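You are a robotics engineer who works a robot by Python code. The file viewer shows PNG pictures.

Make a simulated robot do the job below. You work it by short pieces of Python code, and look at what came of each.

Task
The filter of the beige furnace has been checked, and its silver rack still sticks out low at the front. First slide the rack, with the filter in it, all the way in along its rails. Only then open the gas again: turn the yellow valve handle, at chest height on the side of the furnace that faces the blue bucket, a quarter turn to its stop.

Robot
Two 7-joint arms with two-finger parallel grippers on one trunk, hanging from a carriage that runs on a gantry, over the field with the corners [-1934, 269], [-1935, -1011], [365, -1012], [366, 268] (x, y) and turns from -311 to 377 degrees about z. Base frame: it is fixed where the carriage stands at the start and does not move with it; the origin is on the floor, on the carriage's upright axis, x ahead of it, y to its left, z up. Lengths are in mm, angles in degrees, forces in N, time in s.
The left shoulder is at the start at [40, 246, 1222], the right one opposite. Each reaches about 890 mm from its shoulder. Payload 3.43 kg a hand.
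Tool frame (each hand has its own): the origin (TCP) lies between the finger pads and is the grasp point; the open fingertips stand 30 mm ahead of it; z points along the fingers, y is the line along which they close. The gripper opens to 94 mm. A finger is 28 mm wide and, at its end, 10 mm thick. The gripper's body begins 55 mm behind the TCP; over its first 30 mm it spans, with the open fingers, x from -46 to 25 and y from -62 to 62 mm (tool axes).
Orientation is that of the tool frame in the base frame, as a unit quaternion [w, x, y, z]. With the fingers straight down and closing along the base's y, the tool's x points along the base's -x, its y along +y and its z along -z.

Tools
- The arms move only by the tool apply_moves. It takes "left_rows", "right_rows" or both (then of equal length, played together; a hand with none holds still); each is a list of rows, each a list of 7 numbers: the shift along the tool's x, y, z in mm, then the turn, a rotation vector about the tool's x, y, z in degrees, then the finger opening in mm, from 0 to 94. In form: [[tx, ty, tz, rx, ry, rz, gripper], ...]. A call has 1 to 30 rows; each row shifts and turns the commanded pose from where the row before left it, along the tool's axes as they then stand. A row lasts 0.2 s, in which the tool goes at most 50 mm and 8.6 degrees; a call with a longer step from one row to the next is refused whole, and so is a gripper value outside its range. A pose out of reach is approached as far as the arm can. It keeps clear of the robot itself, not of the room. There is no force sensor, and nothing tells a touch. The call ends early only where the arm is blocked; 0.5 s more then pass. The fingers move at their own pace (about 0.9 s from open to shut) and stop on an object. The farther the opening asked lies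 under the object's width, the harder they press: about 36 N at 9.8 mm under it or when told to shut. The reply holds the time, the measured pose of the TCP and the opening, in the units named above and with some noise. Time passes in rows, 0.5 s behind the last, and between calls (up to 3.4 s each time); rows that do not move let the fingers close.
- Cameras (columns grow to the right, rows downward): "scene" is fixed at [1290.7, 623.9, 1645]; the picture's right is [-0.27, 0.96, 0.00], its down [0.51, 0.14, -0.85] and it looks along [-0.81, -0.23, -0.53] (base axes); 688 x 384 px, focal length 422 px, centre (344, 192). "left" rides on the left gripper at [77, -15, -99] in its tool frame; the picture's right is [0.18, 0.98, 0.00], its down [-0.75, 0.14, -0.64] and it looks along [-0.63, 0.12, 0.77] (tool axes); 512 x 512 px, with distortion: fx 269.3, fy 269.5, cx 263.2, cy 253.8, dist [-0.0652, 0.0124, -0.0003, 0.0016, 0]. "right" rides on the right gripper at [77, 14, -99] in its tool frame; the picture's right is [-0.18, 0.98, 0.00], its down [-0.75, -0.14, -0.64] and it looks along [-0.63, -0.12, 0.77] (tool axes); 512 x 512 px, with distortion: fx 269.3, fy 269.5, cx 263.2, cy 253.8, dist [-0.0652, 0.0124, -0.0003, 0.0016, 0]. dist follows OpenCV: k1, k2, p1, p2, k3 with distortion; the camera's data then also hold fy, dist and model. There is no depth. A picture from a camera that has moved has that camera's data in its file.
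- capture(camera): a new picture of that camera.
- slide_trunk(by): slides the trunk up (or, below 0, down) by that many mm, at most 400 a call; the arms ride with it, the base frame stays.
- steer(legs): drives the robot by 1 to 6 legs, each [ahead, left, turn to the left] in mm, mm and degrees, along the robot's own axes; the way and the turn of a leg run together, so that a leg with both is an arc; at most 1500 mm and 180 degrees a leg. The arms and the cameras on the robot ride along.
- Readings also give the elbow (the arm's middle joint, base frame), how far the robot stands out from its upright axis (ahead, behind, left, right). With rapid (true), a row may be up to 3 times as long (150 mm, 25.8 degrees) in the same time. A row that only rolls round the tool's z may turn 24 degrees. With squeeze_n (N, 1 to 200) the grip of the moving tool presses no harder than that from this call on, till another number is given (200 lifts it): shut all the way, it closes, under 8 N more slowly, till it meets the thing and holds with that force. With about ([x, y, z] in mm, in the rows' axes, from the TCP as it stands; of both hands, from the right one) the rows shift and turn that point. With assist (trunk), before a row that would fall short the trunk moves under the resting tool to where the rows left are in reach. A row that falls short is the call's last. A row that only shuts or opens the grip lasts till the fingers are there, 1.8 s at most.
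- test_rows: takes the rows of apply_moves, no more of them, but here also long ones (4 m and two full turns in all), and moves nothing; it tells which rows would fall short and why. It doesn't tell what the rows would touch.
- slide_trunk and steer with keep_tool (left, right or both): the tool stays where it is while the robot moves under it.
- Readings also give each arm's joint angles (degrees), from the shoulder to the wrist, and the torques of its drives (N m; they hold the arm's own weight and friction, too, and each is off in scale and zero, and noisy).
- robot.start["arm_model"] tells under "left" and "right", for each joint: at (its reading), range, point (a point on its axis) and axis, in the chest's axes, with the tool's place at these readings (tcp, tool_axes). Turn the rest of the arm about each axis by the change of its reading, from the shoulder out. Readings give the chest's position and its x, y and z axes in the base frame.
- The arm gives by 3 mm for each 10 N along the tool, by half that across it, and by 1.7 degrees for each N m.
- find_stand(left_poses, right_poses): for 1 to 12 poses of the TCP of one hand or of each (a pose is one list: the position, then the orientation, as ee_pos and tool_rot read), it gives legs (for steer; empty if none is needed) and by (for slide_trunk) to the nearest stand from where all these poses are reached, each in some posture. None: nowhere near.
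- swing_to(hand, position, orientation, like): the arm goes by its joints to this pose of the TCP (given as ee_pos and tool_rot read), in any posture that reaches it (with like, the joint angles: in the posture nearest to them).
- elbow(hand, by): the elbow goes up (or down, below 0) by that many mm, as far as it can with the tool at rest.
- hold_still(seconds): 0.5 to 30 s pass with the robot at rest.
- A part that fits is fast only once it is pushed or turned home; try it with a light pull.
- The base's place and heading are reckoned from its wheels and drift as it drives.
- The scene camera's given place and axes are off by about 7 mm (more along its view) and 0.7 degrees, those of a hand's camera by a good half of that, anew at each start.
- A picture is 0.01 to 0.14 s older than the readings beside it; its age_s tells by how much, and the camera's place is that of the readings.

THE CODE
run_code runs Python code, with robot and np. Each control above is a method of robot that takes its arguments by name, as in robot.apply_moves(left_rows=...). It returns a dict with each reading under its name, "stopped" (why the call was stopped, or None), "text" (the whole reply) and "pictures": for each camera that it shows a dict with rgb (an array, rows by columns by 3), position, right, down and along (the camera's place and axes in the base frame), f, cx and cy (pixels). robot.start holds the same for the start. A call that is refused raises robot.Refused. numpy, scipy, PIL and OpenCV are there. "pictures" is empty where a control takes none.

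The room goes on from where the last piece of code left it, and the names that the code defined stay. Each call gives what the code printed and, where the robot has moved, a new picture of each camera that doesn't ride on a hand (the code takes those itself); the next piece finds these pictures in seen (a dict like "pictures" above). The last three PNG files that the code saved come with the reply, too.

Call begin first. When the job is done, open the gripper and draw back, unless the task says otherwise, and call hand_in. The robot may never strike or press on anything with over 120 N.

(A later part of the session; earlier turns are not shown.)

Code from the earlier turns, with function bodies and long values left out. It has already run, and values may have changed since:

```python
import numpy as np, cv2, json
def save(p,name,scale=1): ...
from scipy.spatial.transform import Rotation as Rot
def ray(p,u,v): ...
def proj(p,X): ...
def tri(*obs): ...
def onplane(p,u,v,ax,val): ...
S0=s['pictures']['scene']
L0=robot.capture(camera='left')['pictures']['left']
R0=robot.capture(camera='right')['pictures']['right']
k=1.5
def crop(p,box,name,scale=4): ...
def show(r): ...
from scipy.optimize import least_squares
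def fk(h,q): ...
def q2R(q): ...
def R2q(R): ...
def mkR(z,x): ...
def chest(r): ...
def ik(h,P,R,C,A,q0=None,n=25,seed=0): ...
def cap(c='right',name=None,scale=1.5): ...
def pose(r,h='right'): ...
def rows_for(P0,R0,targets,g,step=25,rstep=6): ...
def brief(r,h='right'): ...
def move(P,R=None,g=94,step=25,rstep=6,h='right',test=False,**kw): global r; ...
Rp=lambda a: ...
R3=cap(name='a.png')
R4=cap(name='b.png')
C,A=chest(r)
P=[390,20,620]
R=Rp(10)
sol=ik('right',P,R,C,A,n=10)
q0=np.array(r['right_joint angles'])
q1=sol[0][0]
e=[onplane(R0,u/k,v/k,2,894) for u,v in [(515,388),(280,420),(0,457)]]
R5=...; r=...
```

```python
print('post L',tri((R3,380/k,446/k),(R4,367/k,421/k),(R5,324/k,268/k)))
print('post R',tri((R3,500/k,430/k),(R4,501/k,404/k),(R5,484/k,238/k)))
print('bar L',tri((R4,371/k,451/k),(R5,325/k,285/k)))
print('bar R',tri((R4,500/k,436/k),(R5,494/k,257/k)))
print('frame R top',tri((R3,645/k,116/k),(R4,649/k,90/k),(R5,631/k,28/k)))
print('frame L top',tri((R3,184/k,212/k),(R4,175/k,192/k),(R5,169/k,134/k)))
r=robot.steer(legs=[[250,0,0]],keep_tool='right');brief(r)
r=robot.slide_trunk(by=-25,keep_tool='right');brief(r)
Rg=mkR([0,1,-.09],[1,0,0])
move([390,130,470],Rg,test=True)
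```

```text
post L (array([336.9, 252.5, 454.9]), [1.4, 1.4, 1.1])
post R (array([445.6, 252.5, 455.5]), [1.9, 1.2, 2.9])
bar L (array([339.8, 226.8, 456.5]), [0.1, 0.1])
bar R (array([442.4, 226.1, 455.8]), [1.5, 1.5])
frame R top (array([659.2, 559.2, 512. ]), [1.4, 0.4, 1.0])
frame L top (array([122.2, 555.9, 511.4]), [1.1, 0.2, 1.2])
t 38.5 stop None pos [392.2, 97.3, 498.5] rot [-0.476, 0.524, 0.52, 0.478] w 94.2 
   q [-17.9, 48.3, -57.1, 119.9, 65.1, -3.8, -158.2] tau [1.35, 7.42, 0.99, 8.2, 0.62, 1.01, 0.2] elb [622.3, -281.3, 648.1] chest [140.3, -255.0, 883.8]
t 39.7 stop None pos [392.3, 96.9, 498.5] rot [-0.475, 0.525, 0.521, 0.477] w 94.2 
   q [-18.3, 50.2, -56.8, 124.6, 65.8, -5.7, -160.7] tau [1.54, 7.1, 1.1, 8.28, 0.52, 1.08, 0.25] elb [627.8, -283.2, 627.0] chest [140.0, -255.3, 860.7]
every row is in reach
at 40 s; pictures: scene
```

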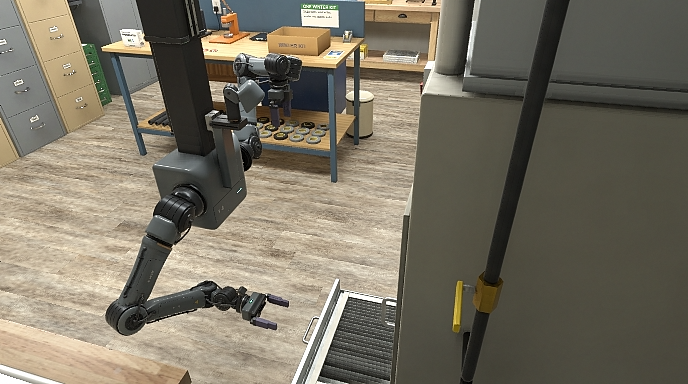

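```python
Rg=mkR([0,1,0],[1,0,0])
move([391,130,460],Rg,g=60);R6=cap(name='a.png')
move([391,180,456],Rg,g=50,step=15);R7=cap(name='b.png')
for p in (R6,R7): print(proj(p,[[339.8,226.8,456.5],[442.4,226.1,455.8],[336.9,252.5,455],[445.6,252.5,455.5]])*1.5)
move([391,520,456],Rg,test=True)
```

```text
t 43.3 stop None pos [390.6, 129.8, 460.6] rot [0.709, -0.705, 0.001, 0.001] w 60.1 
   q [-19.0, 40.9, -47.8, 111.5, 57.0, 3.8, -66.0] tau [1.97, 5.99, 1.63, 8.53, 0.63, 0.98, 0.18] elb [587.4, -291.6, 594.4] chest [140.1, -256.0, 859.7]
t 44.6 stop None pos [391.4, 180.4, 456.8] rot [0.707, -0.707, 0.001, 0.002] w 50.2 
   q [-12.6, 38.4, -46.0, 106.7, 52.0, 0.2, -64.2] tau [3.07, 6.58, 1.94, 8.81, 0.77, 0.88, 0.14] elb [579.7, -262.0, 581.5] chest [140.3, -255.5, 859.7]
[[417.20016337 332.97585394]
 [381.5742563  134.16952471]
 [418.79241388 313.85529126]
 [382.69293143 117.69895796]]
[[411.59492383 394.45717932]
 [363.1072206  164.10881024]
 [413.62094316 365.80308836]
 [366.27869154 139.46004859]]
every row is in reach
at 45 s; pictures: scene, a.png, b.png
```

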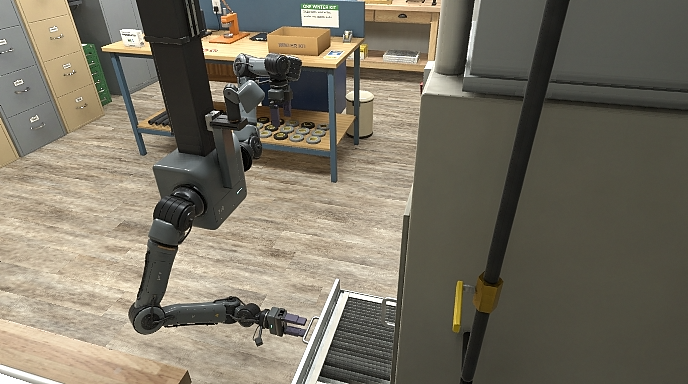

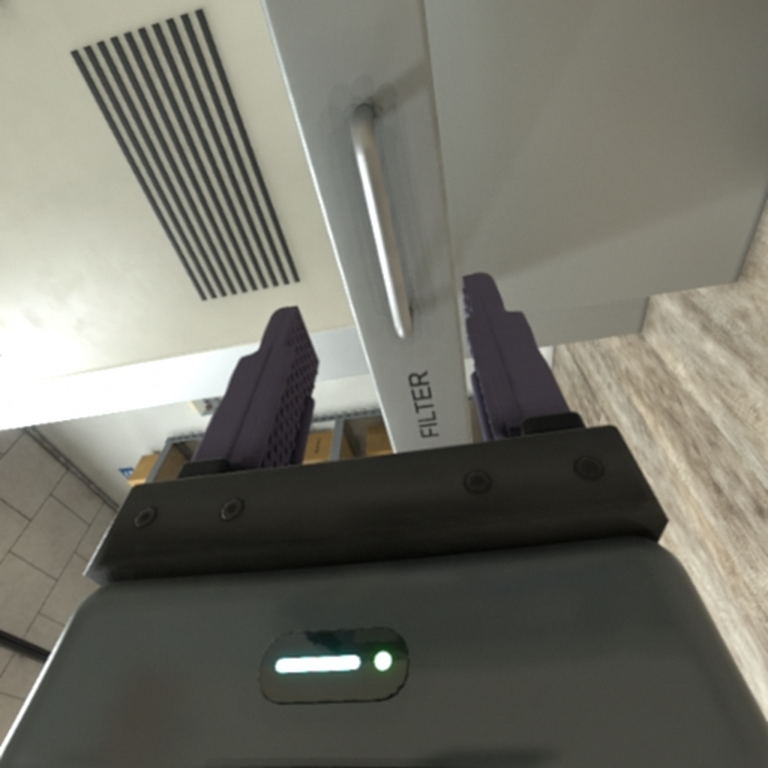

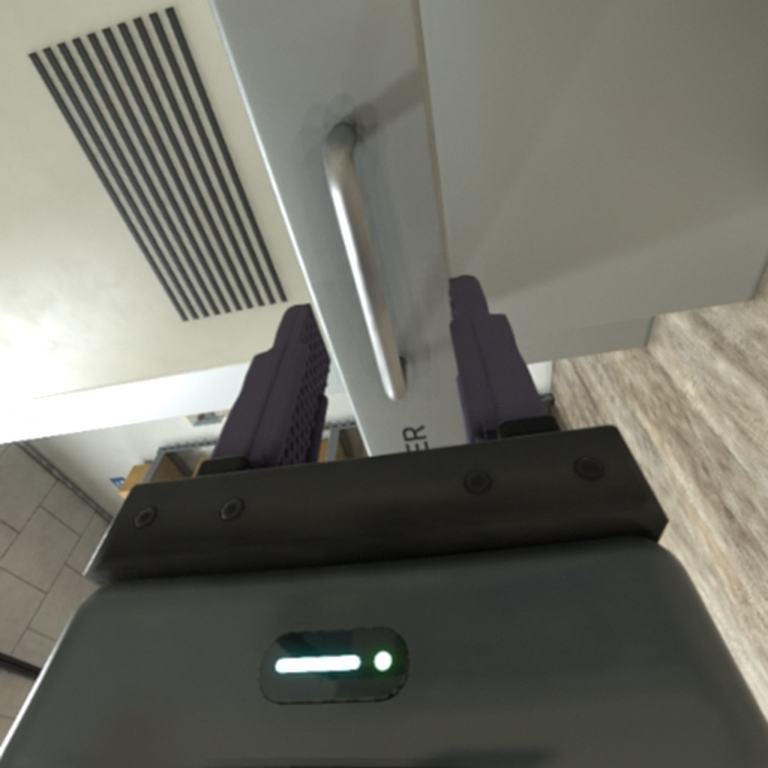

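```python
def corr(p,x):
    q=dict(p);M=np.stack([p['right'],p['down'],p['along']],1)
    q['position']=np.array(p['position'])+M@x[:3]
    M2=M@Rot.from_rotvec(np.radians(x[3:6])).as_matrix()
    q['right'],q['down'],q['along']=M2.T
    return q
obs={'postL':[(R3,380,446),(R4,367,421),(R5,324,268),(R6,405,316),(R7,398,364)],
'postR':[(R3,500,430),(R4,501,404),(R5,484,238),(R6,364,113),(R7,343,134)],
'barL':[(R4,371,451),(R5,325,285),(R6,402,332),(R7,395,393)],
'barR':[(R4,500,436),(R5,494,257),(R6,361,133),(R7,338,162)],
'fR':[(R3,645,116),(R4,649,90),(R5,631,28)],
'fL':[(R3,184,212),(R4,175,192),(R5,169,134)],
'gBL':[(R3,228,108),(R4,219,74),(R6,299,281),(R7,287,301)],
'gBR':[(R3,554,30),(R6,203,9),(R7,173,7)],
'gTL':[(R6,203,300),(R7,184,321)],
'gTR':[(R6,71,51),(R7,28,54)]}
def ba(obs):
    names=list(obs);X0=np.concatenate([tri(*[(p,u/k,v/k) for p,u,v in obs[n]])[0] for n in names])
    def f(x):
        res=[x[:3]/3,x[3:6]/.4]
        for i,n in enumerate(names):
            for p,u,v in obs[n]: res.append((proj(corr(p,x[:6]),x[6+3*i:9+3*i])[0]-np.array([u,v])/k)/1.2)
        return np.concatenate(res)
    a=least_squares(f,np.r_[np.zeros(6),X0]);print('cam',a.x[:6].round(2),'rms',np.sqrt(np.mean(a.fun[6:]**2))*1.2)
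    for i,n in enumerate(names): print(n,a.x[6+3*i:9+3*i].round(1))
    return a.x[:6]
cx=ba(obs)
```

```text
cam [ 4.57 -2.64 -2.4   0.18 -0.03  0.2 ] rms 0.7039045262679601
postL [341.3 254.1 458.1]
postR [451.7 254.6 458.1]
barL [344.7 228.2 459.5]
barR [447.7 227.4 458.6]
fR [665.9 560.4 515. ]
fL [129.2 556.8 516.6]
gBL [248.2 548.6 619.8]
gBR [548.5 551.3 619.8]
gTL [249.7 547.  768. ]
gTR [548.3 547.6 770.1]
at 45 s; pictures: none, as the robot has not moved
```

```python
move([394,213,459],Rg,g=50,step=10)
R8=cap(name='a.png')
r=robot.apply_moves(right_rows=[[0,0,0,0,0,0,0]]);brief(r)
R9=cap(name='b.png')
```

```text
t 46.0 stop None pos [392.7, 210.6, 458.3] rot [-0.707, 0.707, 0.003, 0.002] w 50.2 
   q [-8.7, 37.3, -44.9, 103.9, 49.0, -1.6, -63.4] tau [4.29, 6.5, 2.45, 8.81, 0.83, 0.93, 0.14] elb [576.4, -243.1, 575.8] chest [140.4, -256.0, 859.7]
t 47.1 stop None pos [394.1, 211.2, 459.5] rot [0.708, -0.706, -0.002, 0.0] w 9.6 
   q [-8.8, 37.4, -44.9, 104.1, 49.0, -1.5, -63.3] tau [3.28, 6.42, 1.92, 7.0, 0.42, 0.26, 0.06] elb [573.2, -243.0, 574.5] chest [140.5, -255.9, 859.8]
at 47 s; pictures: scene, a.png, b.png
```

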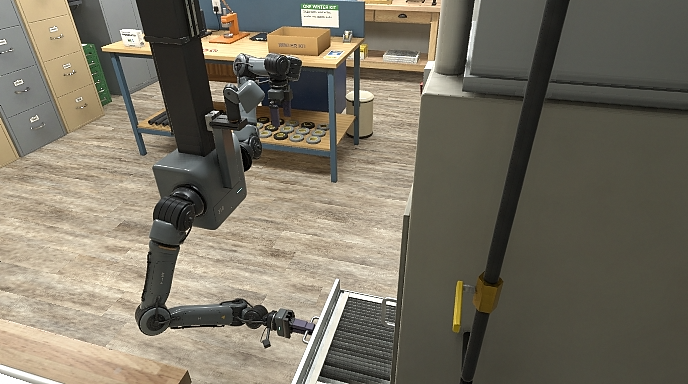

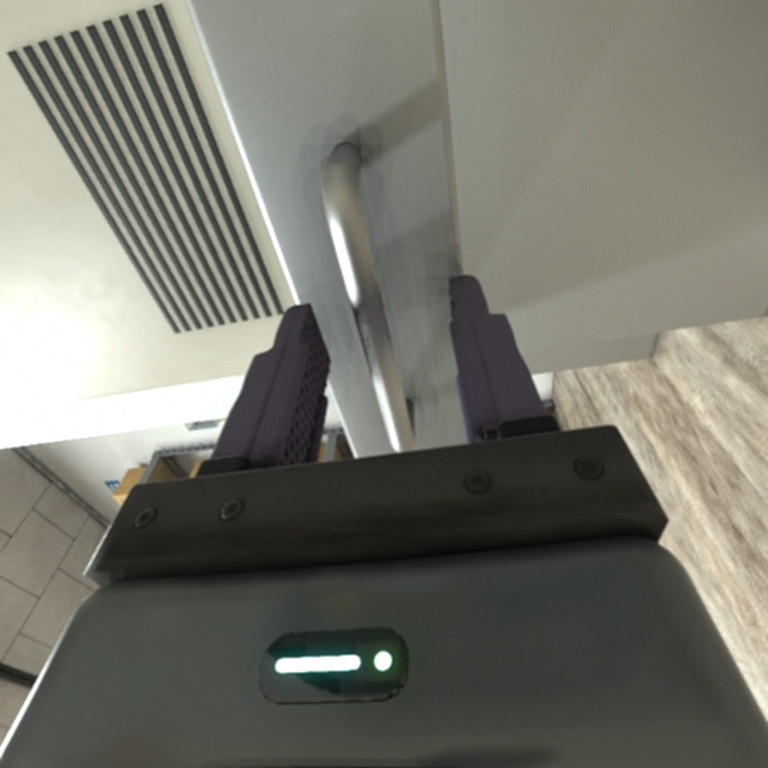

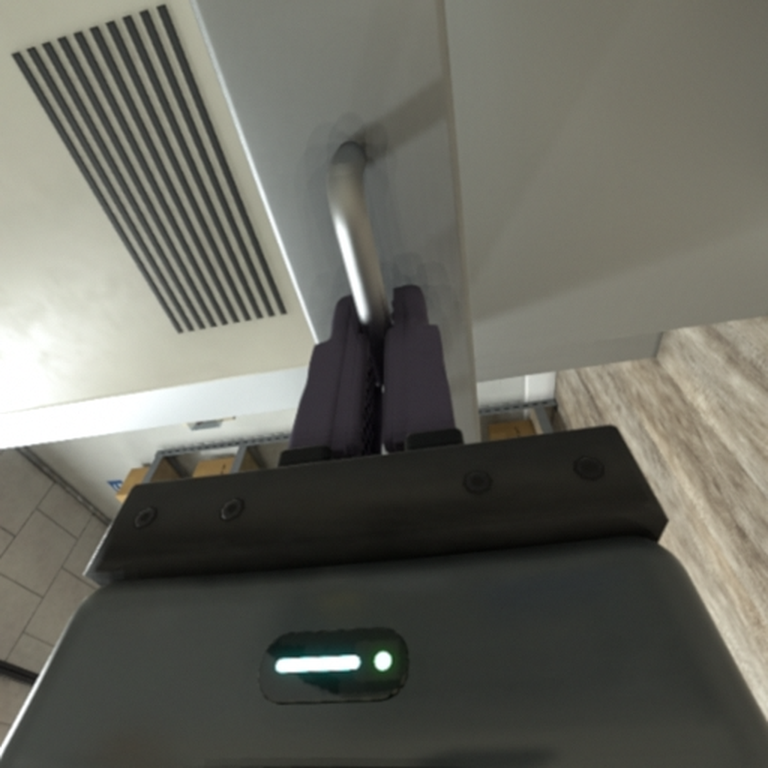

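```python
def jac(h,q,A):
    p0,R0_,_=fk(h,q);J=np.zeros((6,7))
    for i in range(7):
        qq=np.array(q,float);qq[i]+=.01;p,R_,_=fk(h,qq)
        J[:3,i]=A@(p-p0)/np.radians(.01)/1000;J[3:,i]=A@Rot.from_matrix(R_@R0_.T).as_rotvec()/np.radians(.01)
    return J
ycmd=r['right_ee_pos'][1]
def push(d,n,g=0):
    global r,ycmd
    P0,R0_=pose(r);v=R0_.T@np.array([-.004,1,0])*d/n
    r=robot.apply_moves(right_rows=[[*map(float,v),0,0,0,g]]*n);ycmd+=d
    lag=ycmd-r['right_ee_pos'][1]
    print('cmd',round(ycmd,1),'pos',r['right_ee_pos'],'lag',round(lag,1),'w',r['right_width'],r['stopped'],r['right_joint torques'])
    return lag
for i in range(5):
    if push(20 if i==0 else 40,4)>12 or r['stopped']: break
brief(r);R10=cap(name='a.png')
```

```text
cmd 231.2 pos [394.1, 230.6, 459.8] lag 0.6 w 9.6 None [4.5, 5.76, 2.46, 6.22, 0.3, -0.12, 0.08]
cmd 271.2 pos [393.4, 272.2, 459.4] lag -1.0 w 9.6 None [6.19, 6.05, 2.7, 6.95, 0.32, 0.29, 0.09]
cmd 311.2 pos [393.4, 311.2, 458.3] lag 0.0 w 9.6 None [7.76, 5.37, 2.87, 5.95, 0.52, -0.01, 0.06]
cmd 351.2 pos [394.5, 352.1, 459.3] lag -0.9 w 9.6 None [9.45, 4.88, 3.18, 6.4, 0.77, 0.13, 0.04]
cmd 391.2 pos [395.0, 392.7, 459.7] lag -1.5 w 9.6 None [9.52, 4.04, 2.42, 5.79, 0.3, -0.14, 0.07]
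t 53.3 stop None pos [395.0, 392.7, 459.7] rot [0.711, -0.704, -0.001, 0.0] w 9.6 
   q [15.8, 25.2, -42.3, 76.0, 33.7, -1.8, -55.9] tau [9.52, 4.04, 2.42, 5.79, 0.3, -0.14, 0.07] elb [511.6, -112.2, 559.3] chest [139.7, -254.4, 858.4]
at 53 s; pictures: scene, a.png
```

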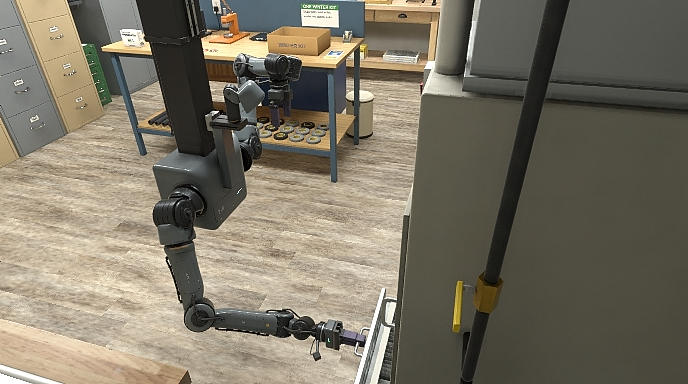

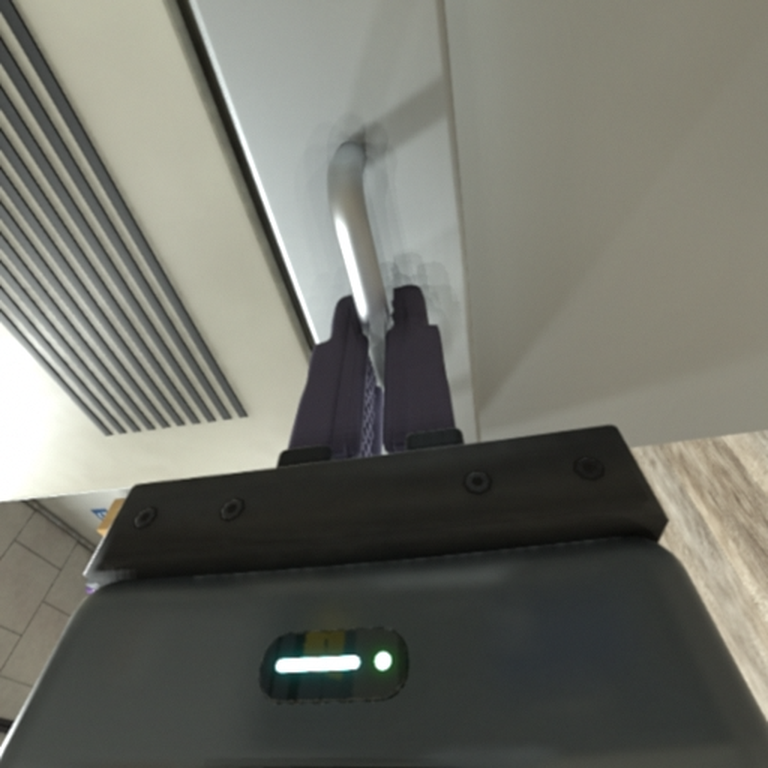

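```python
for d,n in [(40,4),(30,4),(15,3),(10,2),(6,2),(5,2),(4,2),(4,2),(4,2)]:
    if push(d,n)>5 or r['stopped']: break
brief(r);R11=cap(name='a.png')
crop(seen['scene'],(300,250,420,384),'b.png',6)
```

```text
cmd 431.2 pos [395.5, 432.8, 460.0] lag -1.6 w 9.6 None [11.23, 2.78, 2.12, 5.58, 0.25, -0.16, 0.01]
cmd 461.2 pos [394.8, 462.2, 460.6] lag -1.0 w 9.6 None [12.36, 2.34, 2.19, 5.48, 0.13, -0.3, 0.04]
cmd 476.2 pos [394.9, 476.9, 459.7] lag -0.7 w 9.6 None [13.31, 2.43, 1.84, 5.33, 0.33, -0.5, -0.05]
cmd 486.2 pos [393.8, 488.0, 460.0] lag -1.8 w 9.6 None [12.43, 1.16, 1.26, 5.22, -0.04, -0.31, 0.05]
cmd 492.2 pos [393.9, 491.3, 460.3] lag 0.9 w 9.6 None [11.71, 2.18, 0.95, 5.05, -0.25, -0.89, -0.03]
cmd 497.2 pos [393.9, 491.3, 460.2] lag 5.9 w 9.6 None [12.65, 1.58, 1.3, 3.57, -0.72, -1.55, 0.01]
t 59.0 stop None pos [393.9, 491.3, 460.2] rot [0.712, -0.702, -0.003, 0.002] w 9.6 
   q [32.6, 13.9, -40.8, 47.1, 26.7, 7.6, -52.4] tau [12.65, 1.58, 1.3, 3.57, -0.72, -1.55, 0.01] elb [450.6, -21.4, 592.6] chest [140.2, -258.4, 859.5]
at 59 s; pictures: scene, a.png, b.png
```

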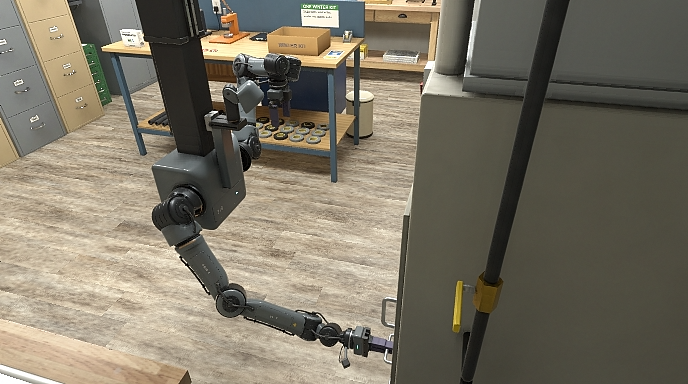

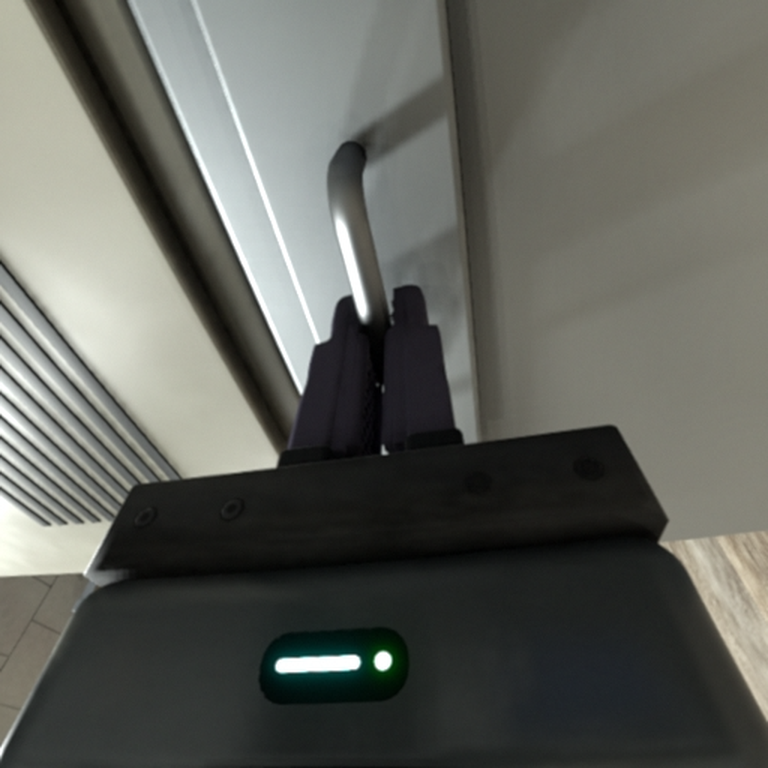

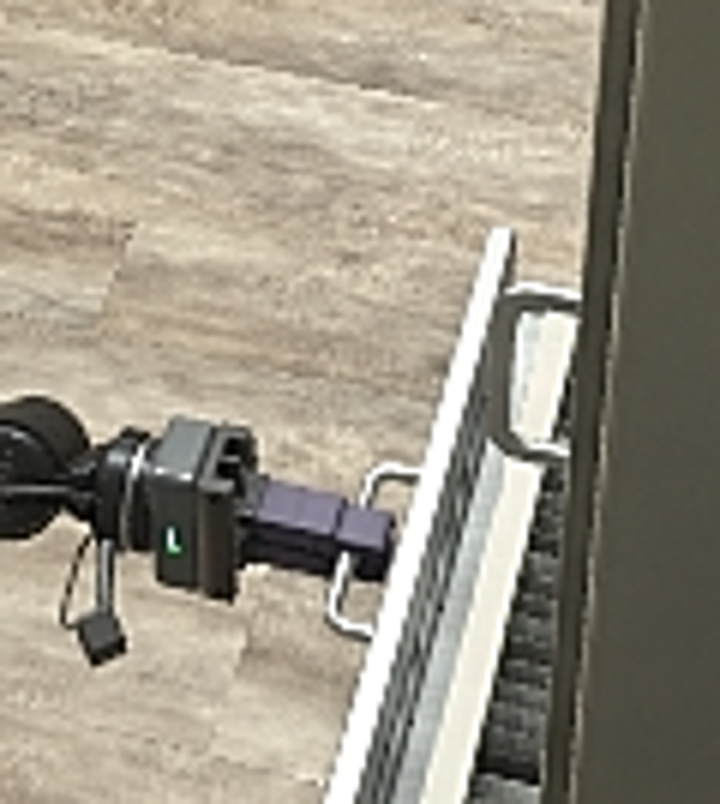

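```python
for d,n in [(3,2),(3,2),(2,2)]:
    lag=push(d,n);print(r['chest position'],r['right_tool_rot'])
    if lag>13 or r['stopped']: break
brief(r);R12=cap(name='a.png')
```

```text
cmd 500.2 pos [393.9, 491.3, 460.2] lag 8.9 w 9.6 None [13.55, 1.05, 1.08, 2.92, -1.09, -1.97, -0.01]
[139.8, -259.3, 858.3] [0.711, -0.703, -0.003, 0.0]
cmd 503.2 pos [393.9, 491.4, 460.2] lag 11.8 w 9.6 None [13.42, 0.95, 1.15, 1.94, -1.49, -2.41, 0.08]
[140.7, -261.3, 858.9] [0.712, -0.702, -0.002, 0.0]
cmd 505.2 pos [393.9, 491.5, 460.2] lag 13.7 w 9.6 None [13.3, 0.63, 1.22, 1.79, -1.87, -2.69, 0.03]
[140.7, -261.8, 858.9] [0.712, -0.702, -0.001, 0.0]
t 60.5 stop None pos [393.9, 491.5, 460.2] rot [0.712, -0.702, -0.001, 0.0] w 9.6 
   q [33.4, 13.1, -40.6, 45.7, 26.9, 8.1, -52.4] tau [13.3, 0.63, 1.22, 1.79, -1.87, -2.69, 0.03] elb [446.5, -18.2, 593.9] chest [140.7, -261.8, 858.9]
at 61 s; pictures: scene, a.png
```

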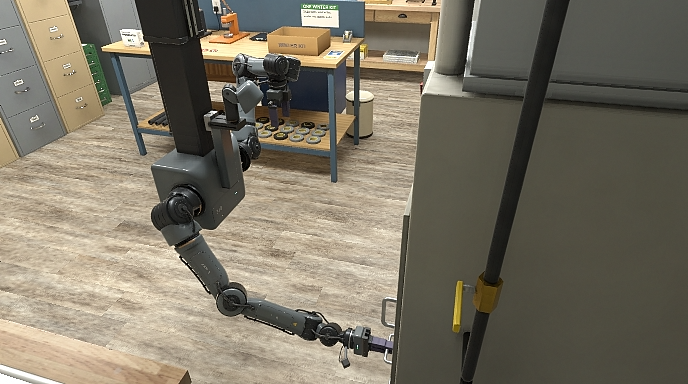

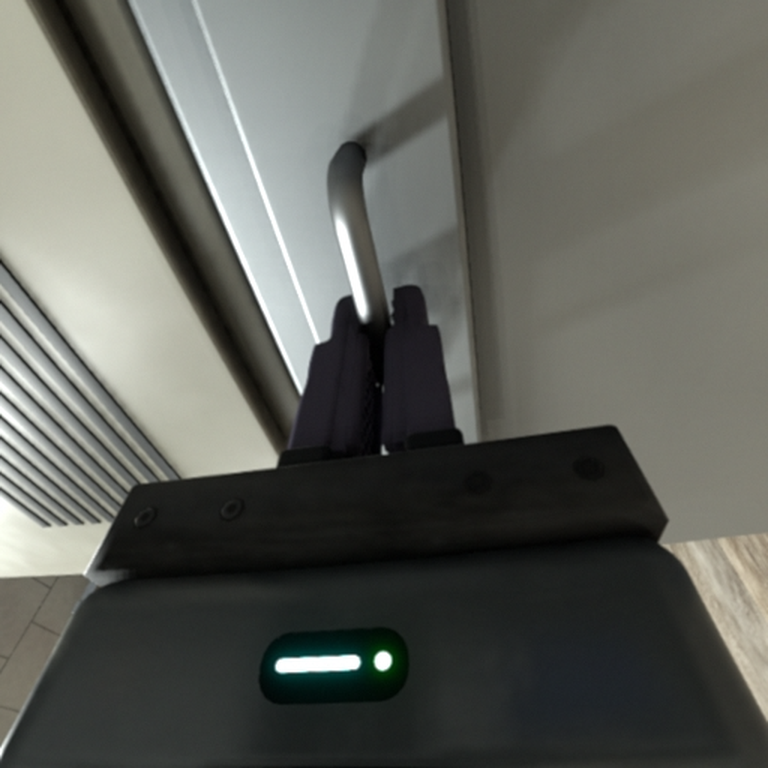

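```python
push(-11,3)
r=robot.apply_moves(right_rows=[[0,0,0,0,0,0,50]]);brief(r)
R13=cap(name='c.png')
move([394,400,462],Rg,g=50,step=15)
move([480,400,600],Rp(10),g=94);R14=cap(name='a.png')
move([640,430,560],Rp(10),g=94);R15=cap(name='b.png')
```

```text
cmd 494.2 pos [393.9, 491.5, 460.3] lag 2.7 w 9.6 None [14.11, 1.03, 1.17, 4.76, -0.44, -0.82, 0.07]
t 62.7 stop None pos [394.2, 496.8, 456.4] rot [-0.707, 0.707, 0.001, 0.001] w 49.7 
   q [32.7, 13.5, -40.7, 46.3, 26.5, 7.2, -52.6] tau [17.61, 0.69, 1.93, 7.75, 1.03, 0.87, 0.15] elb [449.5, -19.9, 590.2] chest [140.4, -255.0, 858.3]
t 64.7 stop None pos [393.7, 398.3, 461.7] rot [-0.707, 0.707, 0.001, 0.001] w 49.7 
   q [16.4, 24.5, -41.6, 75.4, 32.8, -2.4, -56.5] tau [12.8, 3.17, 3.7, 8.09, 0.95, 1.0, 0.23] elb [510.0, -107.1, 560.1] chest [140.4, -255.1, 858.3]
t 68.3 stop None pos [481.0, 399.5, 599.9] rot [-0.452, 0.544, 0.542, 0.454] w 93.9 
   q [33.6, 56.6, -56.1, 99.9, 18.6, -31.3, -118.9] tau [12.73, 9.28, 7.32, 6.17, 1.4, 0.54, 0.17] elb [655.8, -93.9, 694.7] chest [140.7, -255.5, 857.9]
t 70.3 stop None pos [638.5, 431.4, 562.5] rot [-0.454, 0.541, 0.541, 0.457] w 93.9 
   q [34.6, 59.2, -53.6, 75.7, 12.5, -6.3, -110.0] tau [13.55, 14.4, 7.54, 5.05, 1.56, 0.36, 0.14] elb [666.5, -96.6, 707.8] chest [140.4, -255.4, 857.9]
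at 70 s; pictures: scene, c.png, a.png, b.png
```

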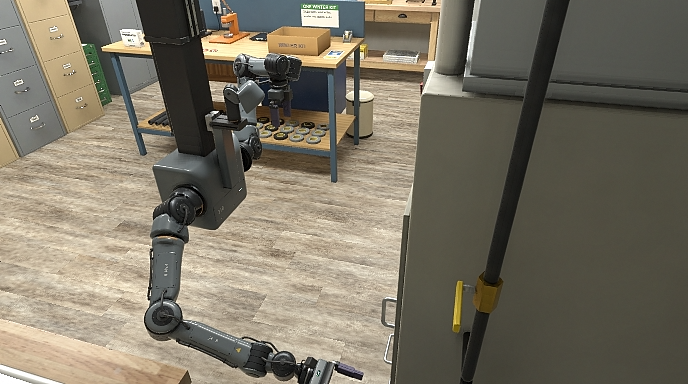

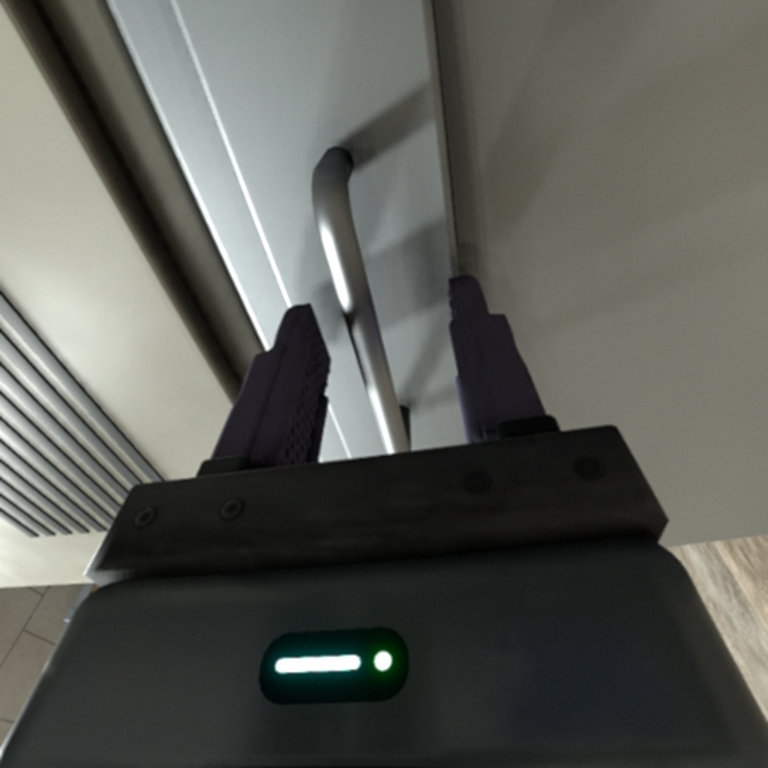

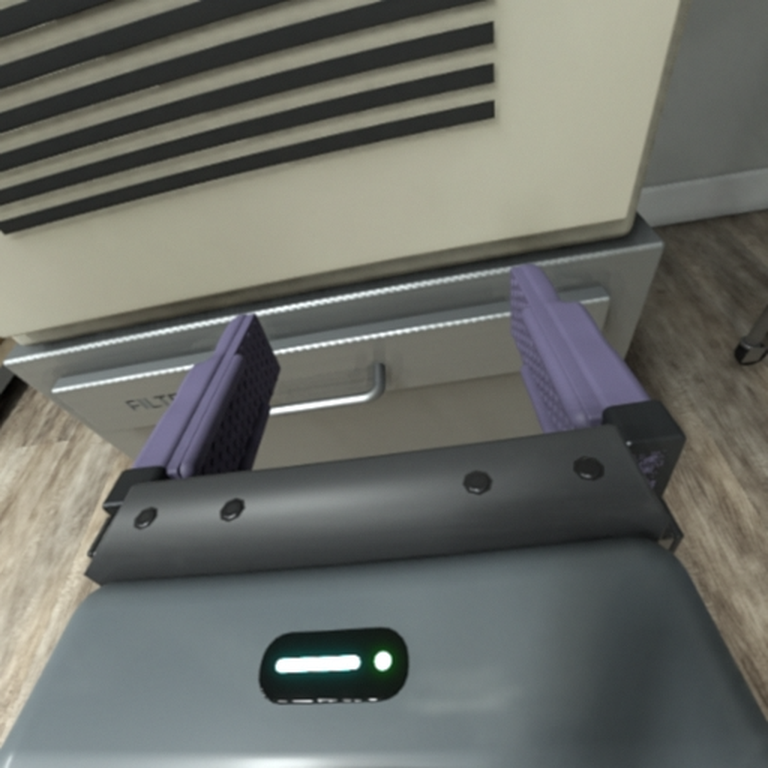

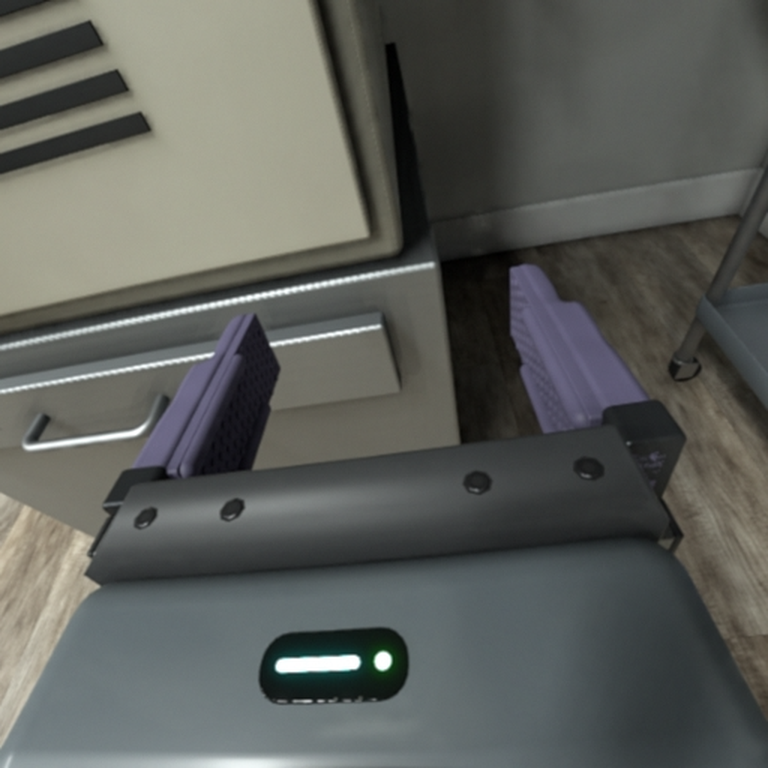

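```python
obs2=dict(obs)
obs2['fR']=obs['fR']+[(R14,662,244),(R15,438,264)]
obs2['fL']=obs['fL']+[(R14,5,363)]
obs2['gBR']=obs['gBR']+[(R14,494,117),(R15,151,131)]
obs2['gBL']=obs['gBL']+[(R14,5,235),(R10,247,417)]
obs2['pF']=[(R14,609,299),(R15,382,326)]
obs2['pB']=[(R14,604,287),(R15,381,312)]
obs2['postRin']=[(R14,380,366),(R15,163,399),(R13,339,159)]
cx=ba(obs2)
crop(R15,(200,150,330,290),'a.png',6)
```

```text
cam [ 4.44 -4.59 -0.53 -0.    0.05  0.11] rms 0.6709199945599877
postL [341.8 255.1 457.9]
postR [451.5 255.7 458.1]
barL [345.1 229.6 459.3]
barR [447.6 228.7 458.5]
fR [665.3 561.6 513.7]
fL [129.9 556.6 514.9]
gBL [248.5 547.8 618. ]
gBR [546.1 549.8 618.4]
gTL [247.1 550.  768.7]
gTR [546.2 549.6 770.2]
pF [625.4 540.3 489.6]
pB [625.4 551.1 492. ]
postRin [452.  536.8 458. ]
at 70 s; pictures: a.png
```

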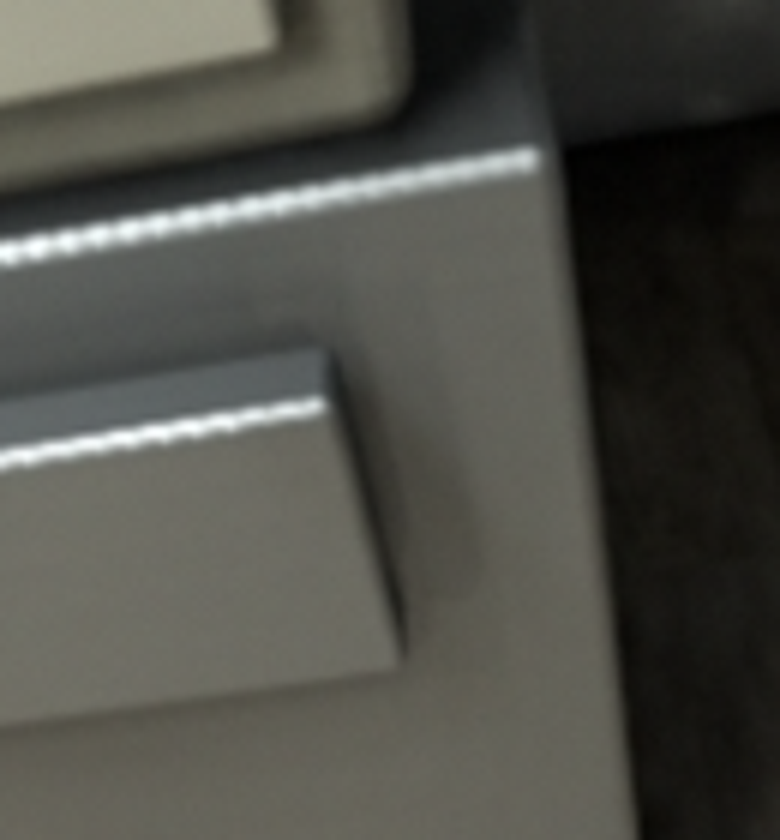

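```python
def T(*o): return tri(*[(corr(p,cx) if p is not S0 else p,u/k,v/k) for p,u,v in o])
print('cart wheel',T((R14,750,352),(R15,684,368),(R4,727,227),(R3,718,220)))
print('cart wheel front',onplane(L0,383/k,332/k,2,30),onplane(R0,506/k,278/k,2,30),onplane(R0,626/k,262/k,2,30))
C,A=chest(r)
def Ry(yaw,pitch,roll):
    z=np.array([-np.sin(np.radians(yaw))*np.cos(np.radians(pitch)),np.cos(np.radians(yaw))*np.cos(np.radians(pitch)),-np.sin(np.radians(pitch))])
    return mkR(z,[0,0,1])@Rot.from_rotvec([0,0,np.radians(roll)]).as_matrix()
print(Ry(0,0,90))
for P,R in [([710,490,500],Ry(35,5,90)),([720,490,500],Ry(45,5,90)),([690,470,520],Ry(50,10,0))]:
    o=ik('right',P,R,C,A,q0=np.array(r['right_joint angles']));print(o, np.array(P)+R@[77,14,-99])
    if o: print((fk('right',o[0][0])[2]@A.T+C).round()[3:])
    move(P,R,test=True)
```

```text
cart wheel (array([1108.8,  824.9,   24.4]), [0.6, 0.4, 0.5, 0.6])
cart wheel front [1093.8  345.5   30. ] [1087.5  334.2   30. ] [1100.7  799.8   30. ]
[[ 1.00000000e+00  2.22044605e-16  0.00000000e+00]
 [ 0.00000000e+00  0.00000000e+00  1.00000000e+00]
 [ 2.22044605e-16 -1.00000000e+00  0.00000000e+00]]
[] [830.34256081 452.37841491 494.68169276]
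right hand would fall short: row 11, 12, 13, 14, 15, 16 (row 11: the arm is stretched; short by 7.0 mm and 5.0 degrees; no clear posture reaches the last pose from here; with assist the robot looks for a place from which the rows are in reach)
[] [845.0472066  473.8472377  494.68169276]
right hand would fall short: row 10, 11, 12, 13, 14, 15, 16 (row 10: the arm is stretched; short by 8.0 mm and 6.0 degrees; no clear posture reaches the last pose from here; with assist the robot looks for a place from which the rows are in reach)
[] [763.44255964 426.65007734 613.02136657]
right hand would fall short: row 6, 7, 8, 9 (row 6: the arm is stretched; short by 5.0 mm and 2.0 degrees; no clear posture reaches the last pose from here; with assist the robot looks for a place from which the rows are in reach)
at 70 s; pictures: scene
```

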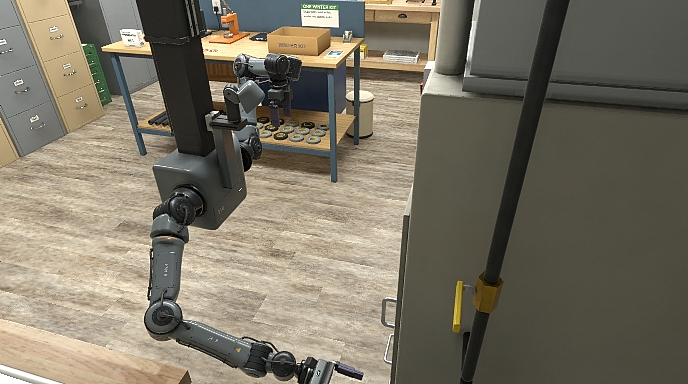

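```python
r=robot.steer(legs=[[200,-50,0]],keep_tool='right');brief(r)
C,A=chest(r)
P,R=[730,505,480],Ry(45,8,90)
o=ik('right',P,R,C,A,q0=np.array(r['right_joint angles']));print(o)
if o: print((fk('right',o[0][0])[2]@A.T+C).round()[3:])
move(P,R,test=True)
```

```text
t 75.1 stop None pos [639.2, 433.2, 561.9] rot [-0.454, 0.541, 0.541, 0.457] w 93.9 
   q [8.2, 83.4, -59.4, 114.4, 44.5, -19.2, -113.4] tau [6.39, 17.33, 5.4, 4.55, 1.52, 0.57, 0.2] elb [770.7, 3.2, 795.0] chest [192.2, -56.1, 858.9]
[(array([ 34.,  58., -56.,  42.,  -6.,  68., -37.]), 40.0, array([713., 105., 700.]))]
[[714. 104. 702.]
 [840. 313. 555.]
 [865. 371. 508.]
 [826. 409. 501.]]
every row is in reach
at 75 s; pictures: scene
```

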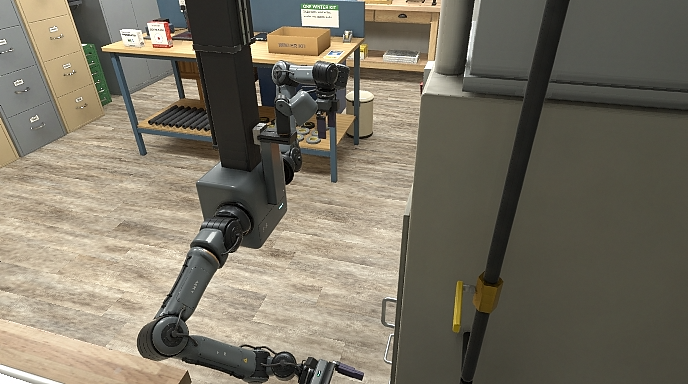

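```python
move([700,460,510],Ry(25,8,90),step=20)
move(P,R,step=15);R16=cap(name='a.png')
print(proj(corr(R16,cx),[[625.4,540,490],[625.4,551,490],[625.4,561,490],[665,561.6,513.7]])*1.5)
```

```text
t 78.5 stop None pos [698.3, 460.1, 509.5] rot [-0.64, 0.737, 0.163, -0.144] w 93.9 
   q [8.2, 75.8, -51.6, 82.8, 30.2, 27.0, -14.4] tau [8.14, 20.4, 6.0, 3.33, 1.38, 0.42, 0.09] elb [763.1, 13.2, 753.9] chest [193.5, -55.0, 860.0]
t 80.0 stop None pos [731.8, 504.3, 480.3] rot [-0.604, 0.698, 0.29, -0.252] w 93.9 
   q [34.7, 58.3, -62.5, 42.3, 8.4, 67.3, -24.4] tau [12.19, 17.42, 4.95, 2.73, 1.15, 0.42, 0.17] elb [715.6, 102.7, 701.1] chest [193.8, -54.9, 858.1]
[[363.42213185 347.0676392 ]
 [359.29788128 329.09949151]
 [355.59804183 312.94612421]
 [298.81926349 302.20363266]]
at 80 s; pictures: scene, a.png
```

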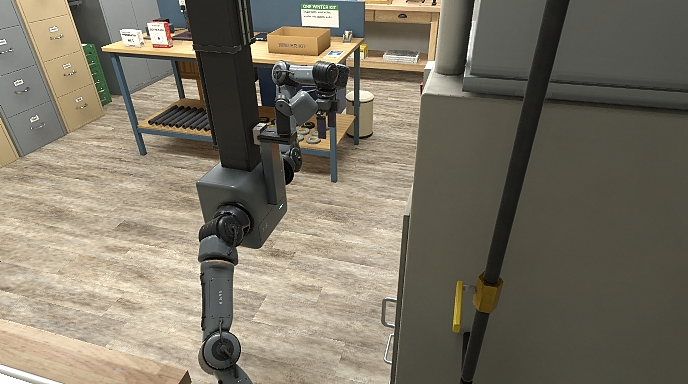

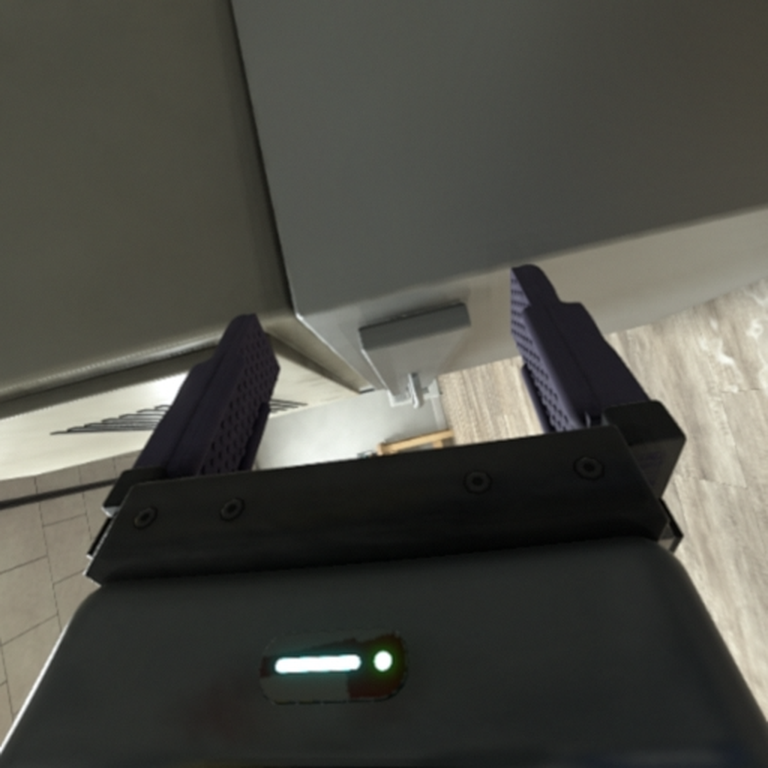

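```python
crop(R16,(180,160,350,290),'a.png',6)
move([735,560,490],Ry(50,8,90),step=12);R17=cap(name='c.png')
print(R17['position'])
crop(R17,(180,180,350,320),'b.png',6)
```

```text
t 81.3 stop None pos [734.2, 540.1, 488.5] rot [-0.599, 0.69, 0.307, -0.266] w 93.9 
   q [48.9, 42.9, -71.5, 11.3, 3.8, 83.0, -26.2] tau [14.89, 13.2, 1.47, 1.76, 0.95, 0.43, 0.18] elb [652.9, 189.0, 691.3] chest [192.3, -54.0, 860.5]
[860.2 530.7 485.1]
at 81 s; pictures: scene, a.png, c.png, b.png
```

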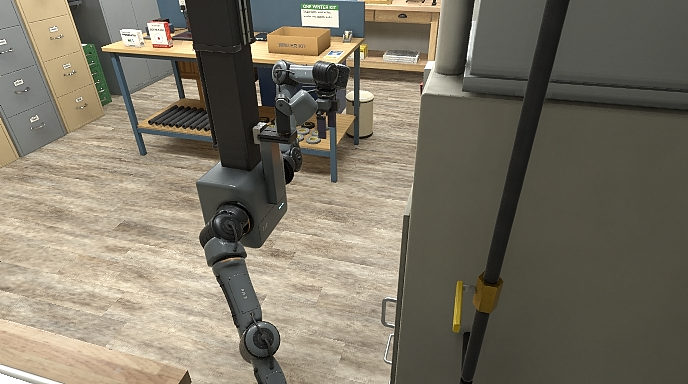

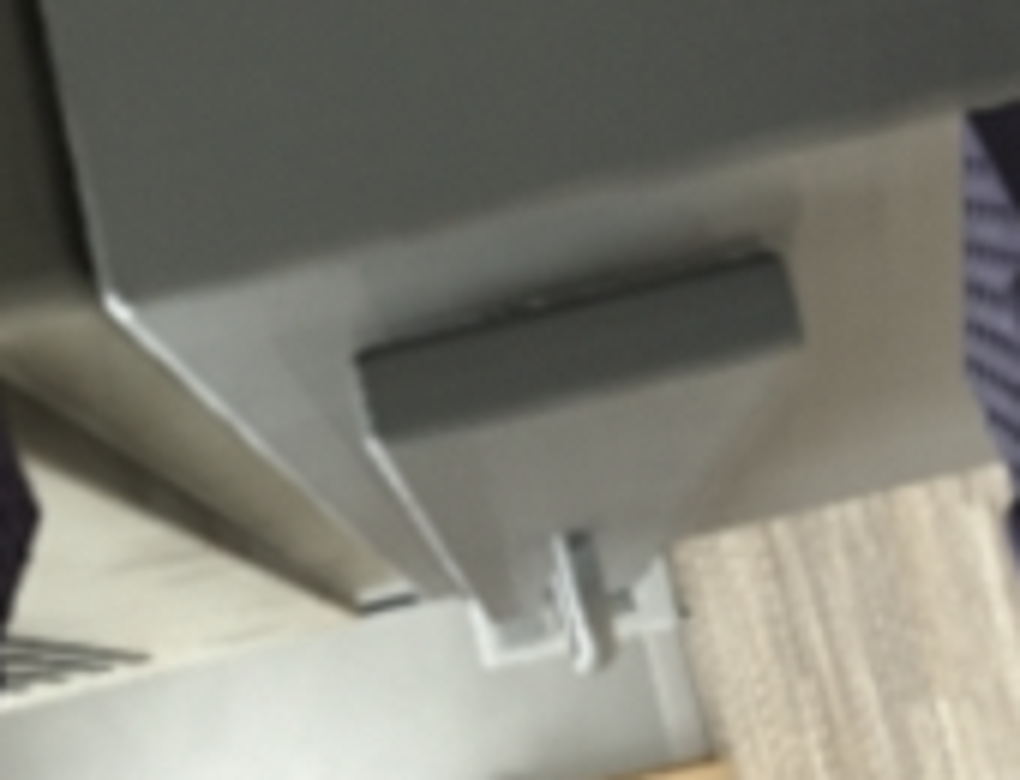

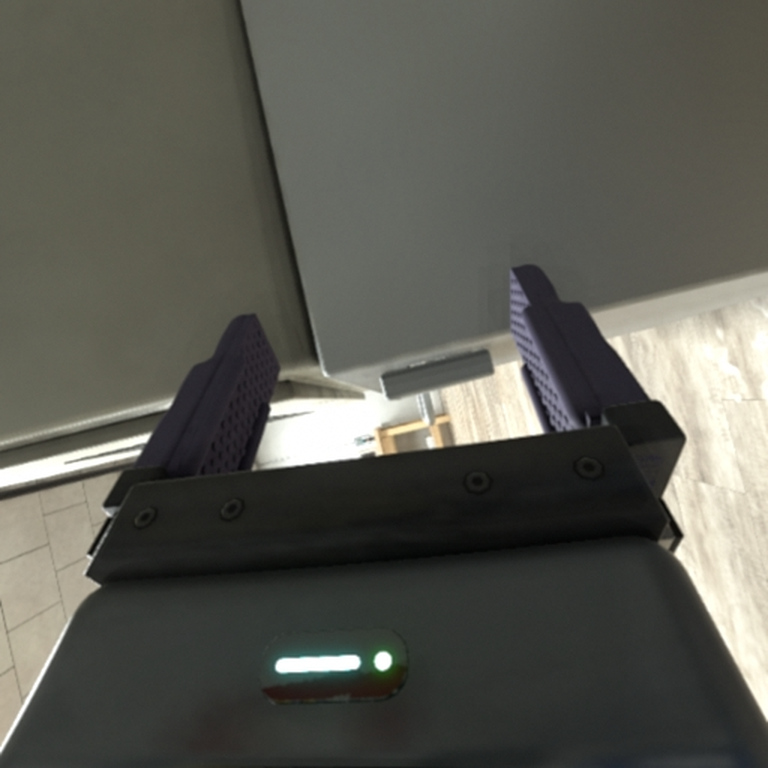

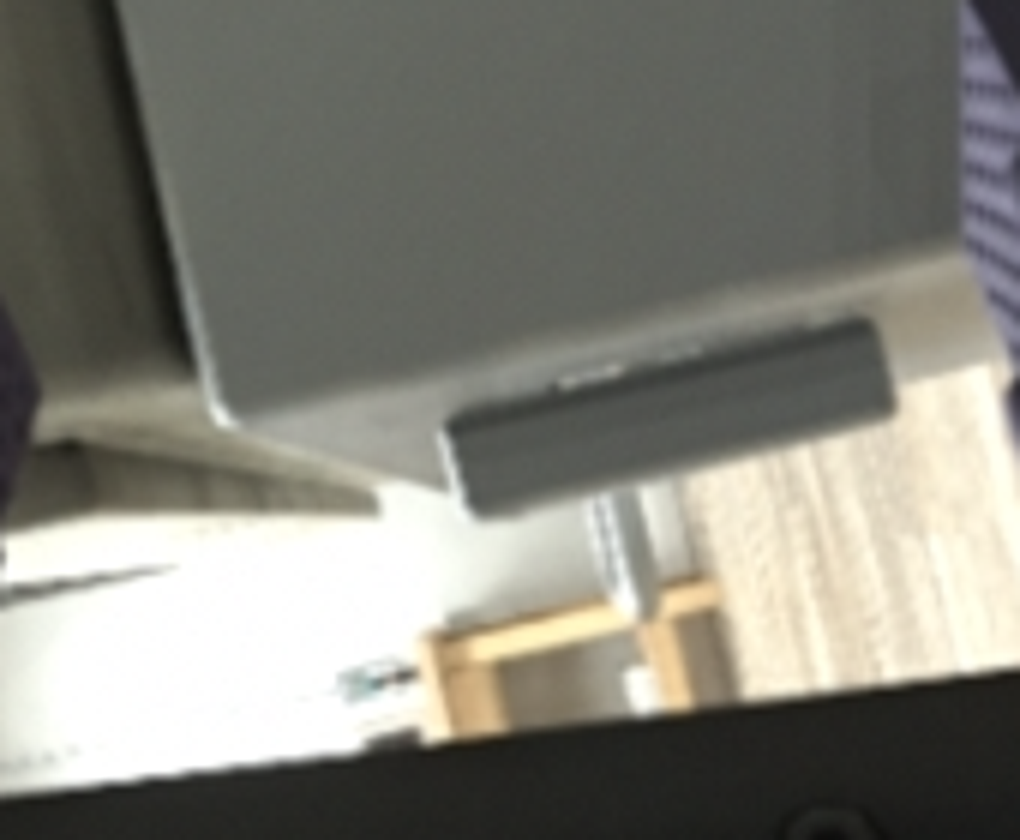

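```python
for p,f,b,fr in [(R16,(199.2,210.5),(240,219.7),(241.8,233.3)),(R17,(216.7,249.7),(254.2,250.3),(257.5,265.8))]:
    pc=corr(p,cx)
    print('frame',onplane(pc,*f,0,665),'plate back',onplane(pc,*b,0,625.4),'plate front',onplane(pc,*fr,0,625.4))
move([715,450,520],Ry(30,8,90),step=20)
move([640,420,570],Ry(0,8,45),step=20)
```

```text
frame [665.  554.9 515.1] plate back [625.4 550.6 489.7] plate front [625.4 538.4 490.8]
frame [665.  555.  513.5] plate back [625.4 550.9 488.3] plate front [625.4 537.1 488.6]
t 83.0 stop None pos [713.5, 449.7, 519.4] rot [-0.635, 0.729, 0.196, -0.167] w 93.9 
   q [13.3, 77.9, -58.1, 79.3, 33.0, 34.3, -10.9] tau [8.16, 21.01, 6.1, 2.85, 1.51, 0.34, 0.22] elb [767.2, 15.7, 766.5] chest [193.8, -54.3, 858.5]
t 85.2 stop None pos [641.0, 419.3, 569.1] rot [-0.606, 0.698, 0.289, 0.249] w 93.9 
   q [8.0, 85.7, -62.2, 116.1, 49.1, -18.1, -68.5] tau [5.78, 17.14, 5.18, 4.76, 1.45, 0.45, 0.16] elb [777.2, -2.2, 809.7] chest [191.9, -56.4, 856.8]
at 85 s; pictures: scene
```

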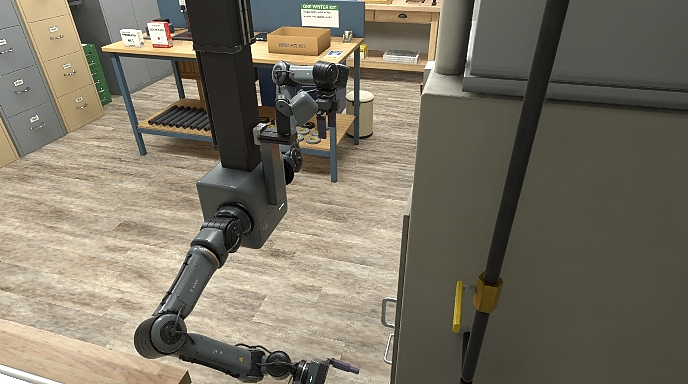

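```python
r=robot.steer(legs=[[-20,50,0]]);brief(r)
r=robot.slide_trunk(by=400);brief(r)
r=robot.slide_trunk(by=150);brief(r)
move([740,430,1130],Ry(0,0,0),step=25);R18=cap(name='a.png')
```

```text
t 86.7 stop None pos [593.2, 402.2, 570.3] rot [-0.606, 0.699, 0.288, 0.249] w 93.9 
   q [8.0, 85.5, -62.2, 116.0, 49.2, -18.0, -68.5] tau [6.33, 17.6, 5.26, 4.59, 1.42, 0.53, 0.24] elb [725.3, -22.3, 803.3] chest [144.9, -73.4, 856.7]
t 92.2 stop None pos [590.9, 399.9, 969.3] rot [-0.606, 0.698, 0.288, 0.248] w 93.9 
   q [7.8, 85.6, -62.0, 116.1, 49.2, -18.0, -68.4] tau [5.77, 17.94, 5.2, 5.01, 1.5, 0.43, 0.19] elb [728.0, -20.1, 1207.3] chest [144.1, -73.6, 1256.3]
t 94.6 stop None pos [591.7, 400.5, 1118.7] rot [-0.606, 0.698, 0.288, 0.248] w 93.9 
   q [8.5, 85.6, -62.7, 116.0, 49.2, -18.0, -68.4] tau [6.61, 17.52, 5.63, 4.97, 1.41, 0.39, 0.21] elb [723.7, -20.1, 1353.2] chest [143.5, -74.8, 1406.5]
t 96.6 stop None pos [739.3, 430.2, 1129.6] rot [-0.499, 0.502, 0.5, 0.498] w 93.9 
   q [10.1, 84.8, -61.0, 89.5, 50.5, 0.1, -94.6] tau [6.5, 21.94, 5.82, 2.57, 1.72, 0.12, 0.24] elb [722.8, -19.2, 1352.5] chest [143.3, -74.7, 1406.6]
at 97 s; pictures: scene, a.png
```

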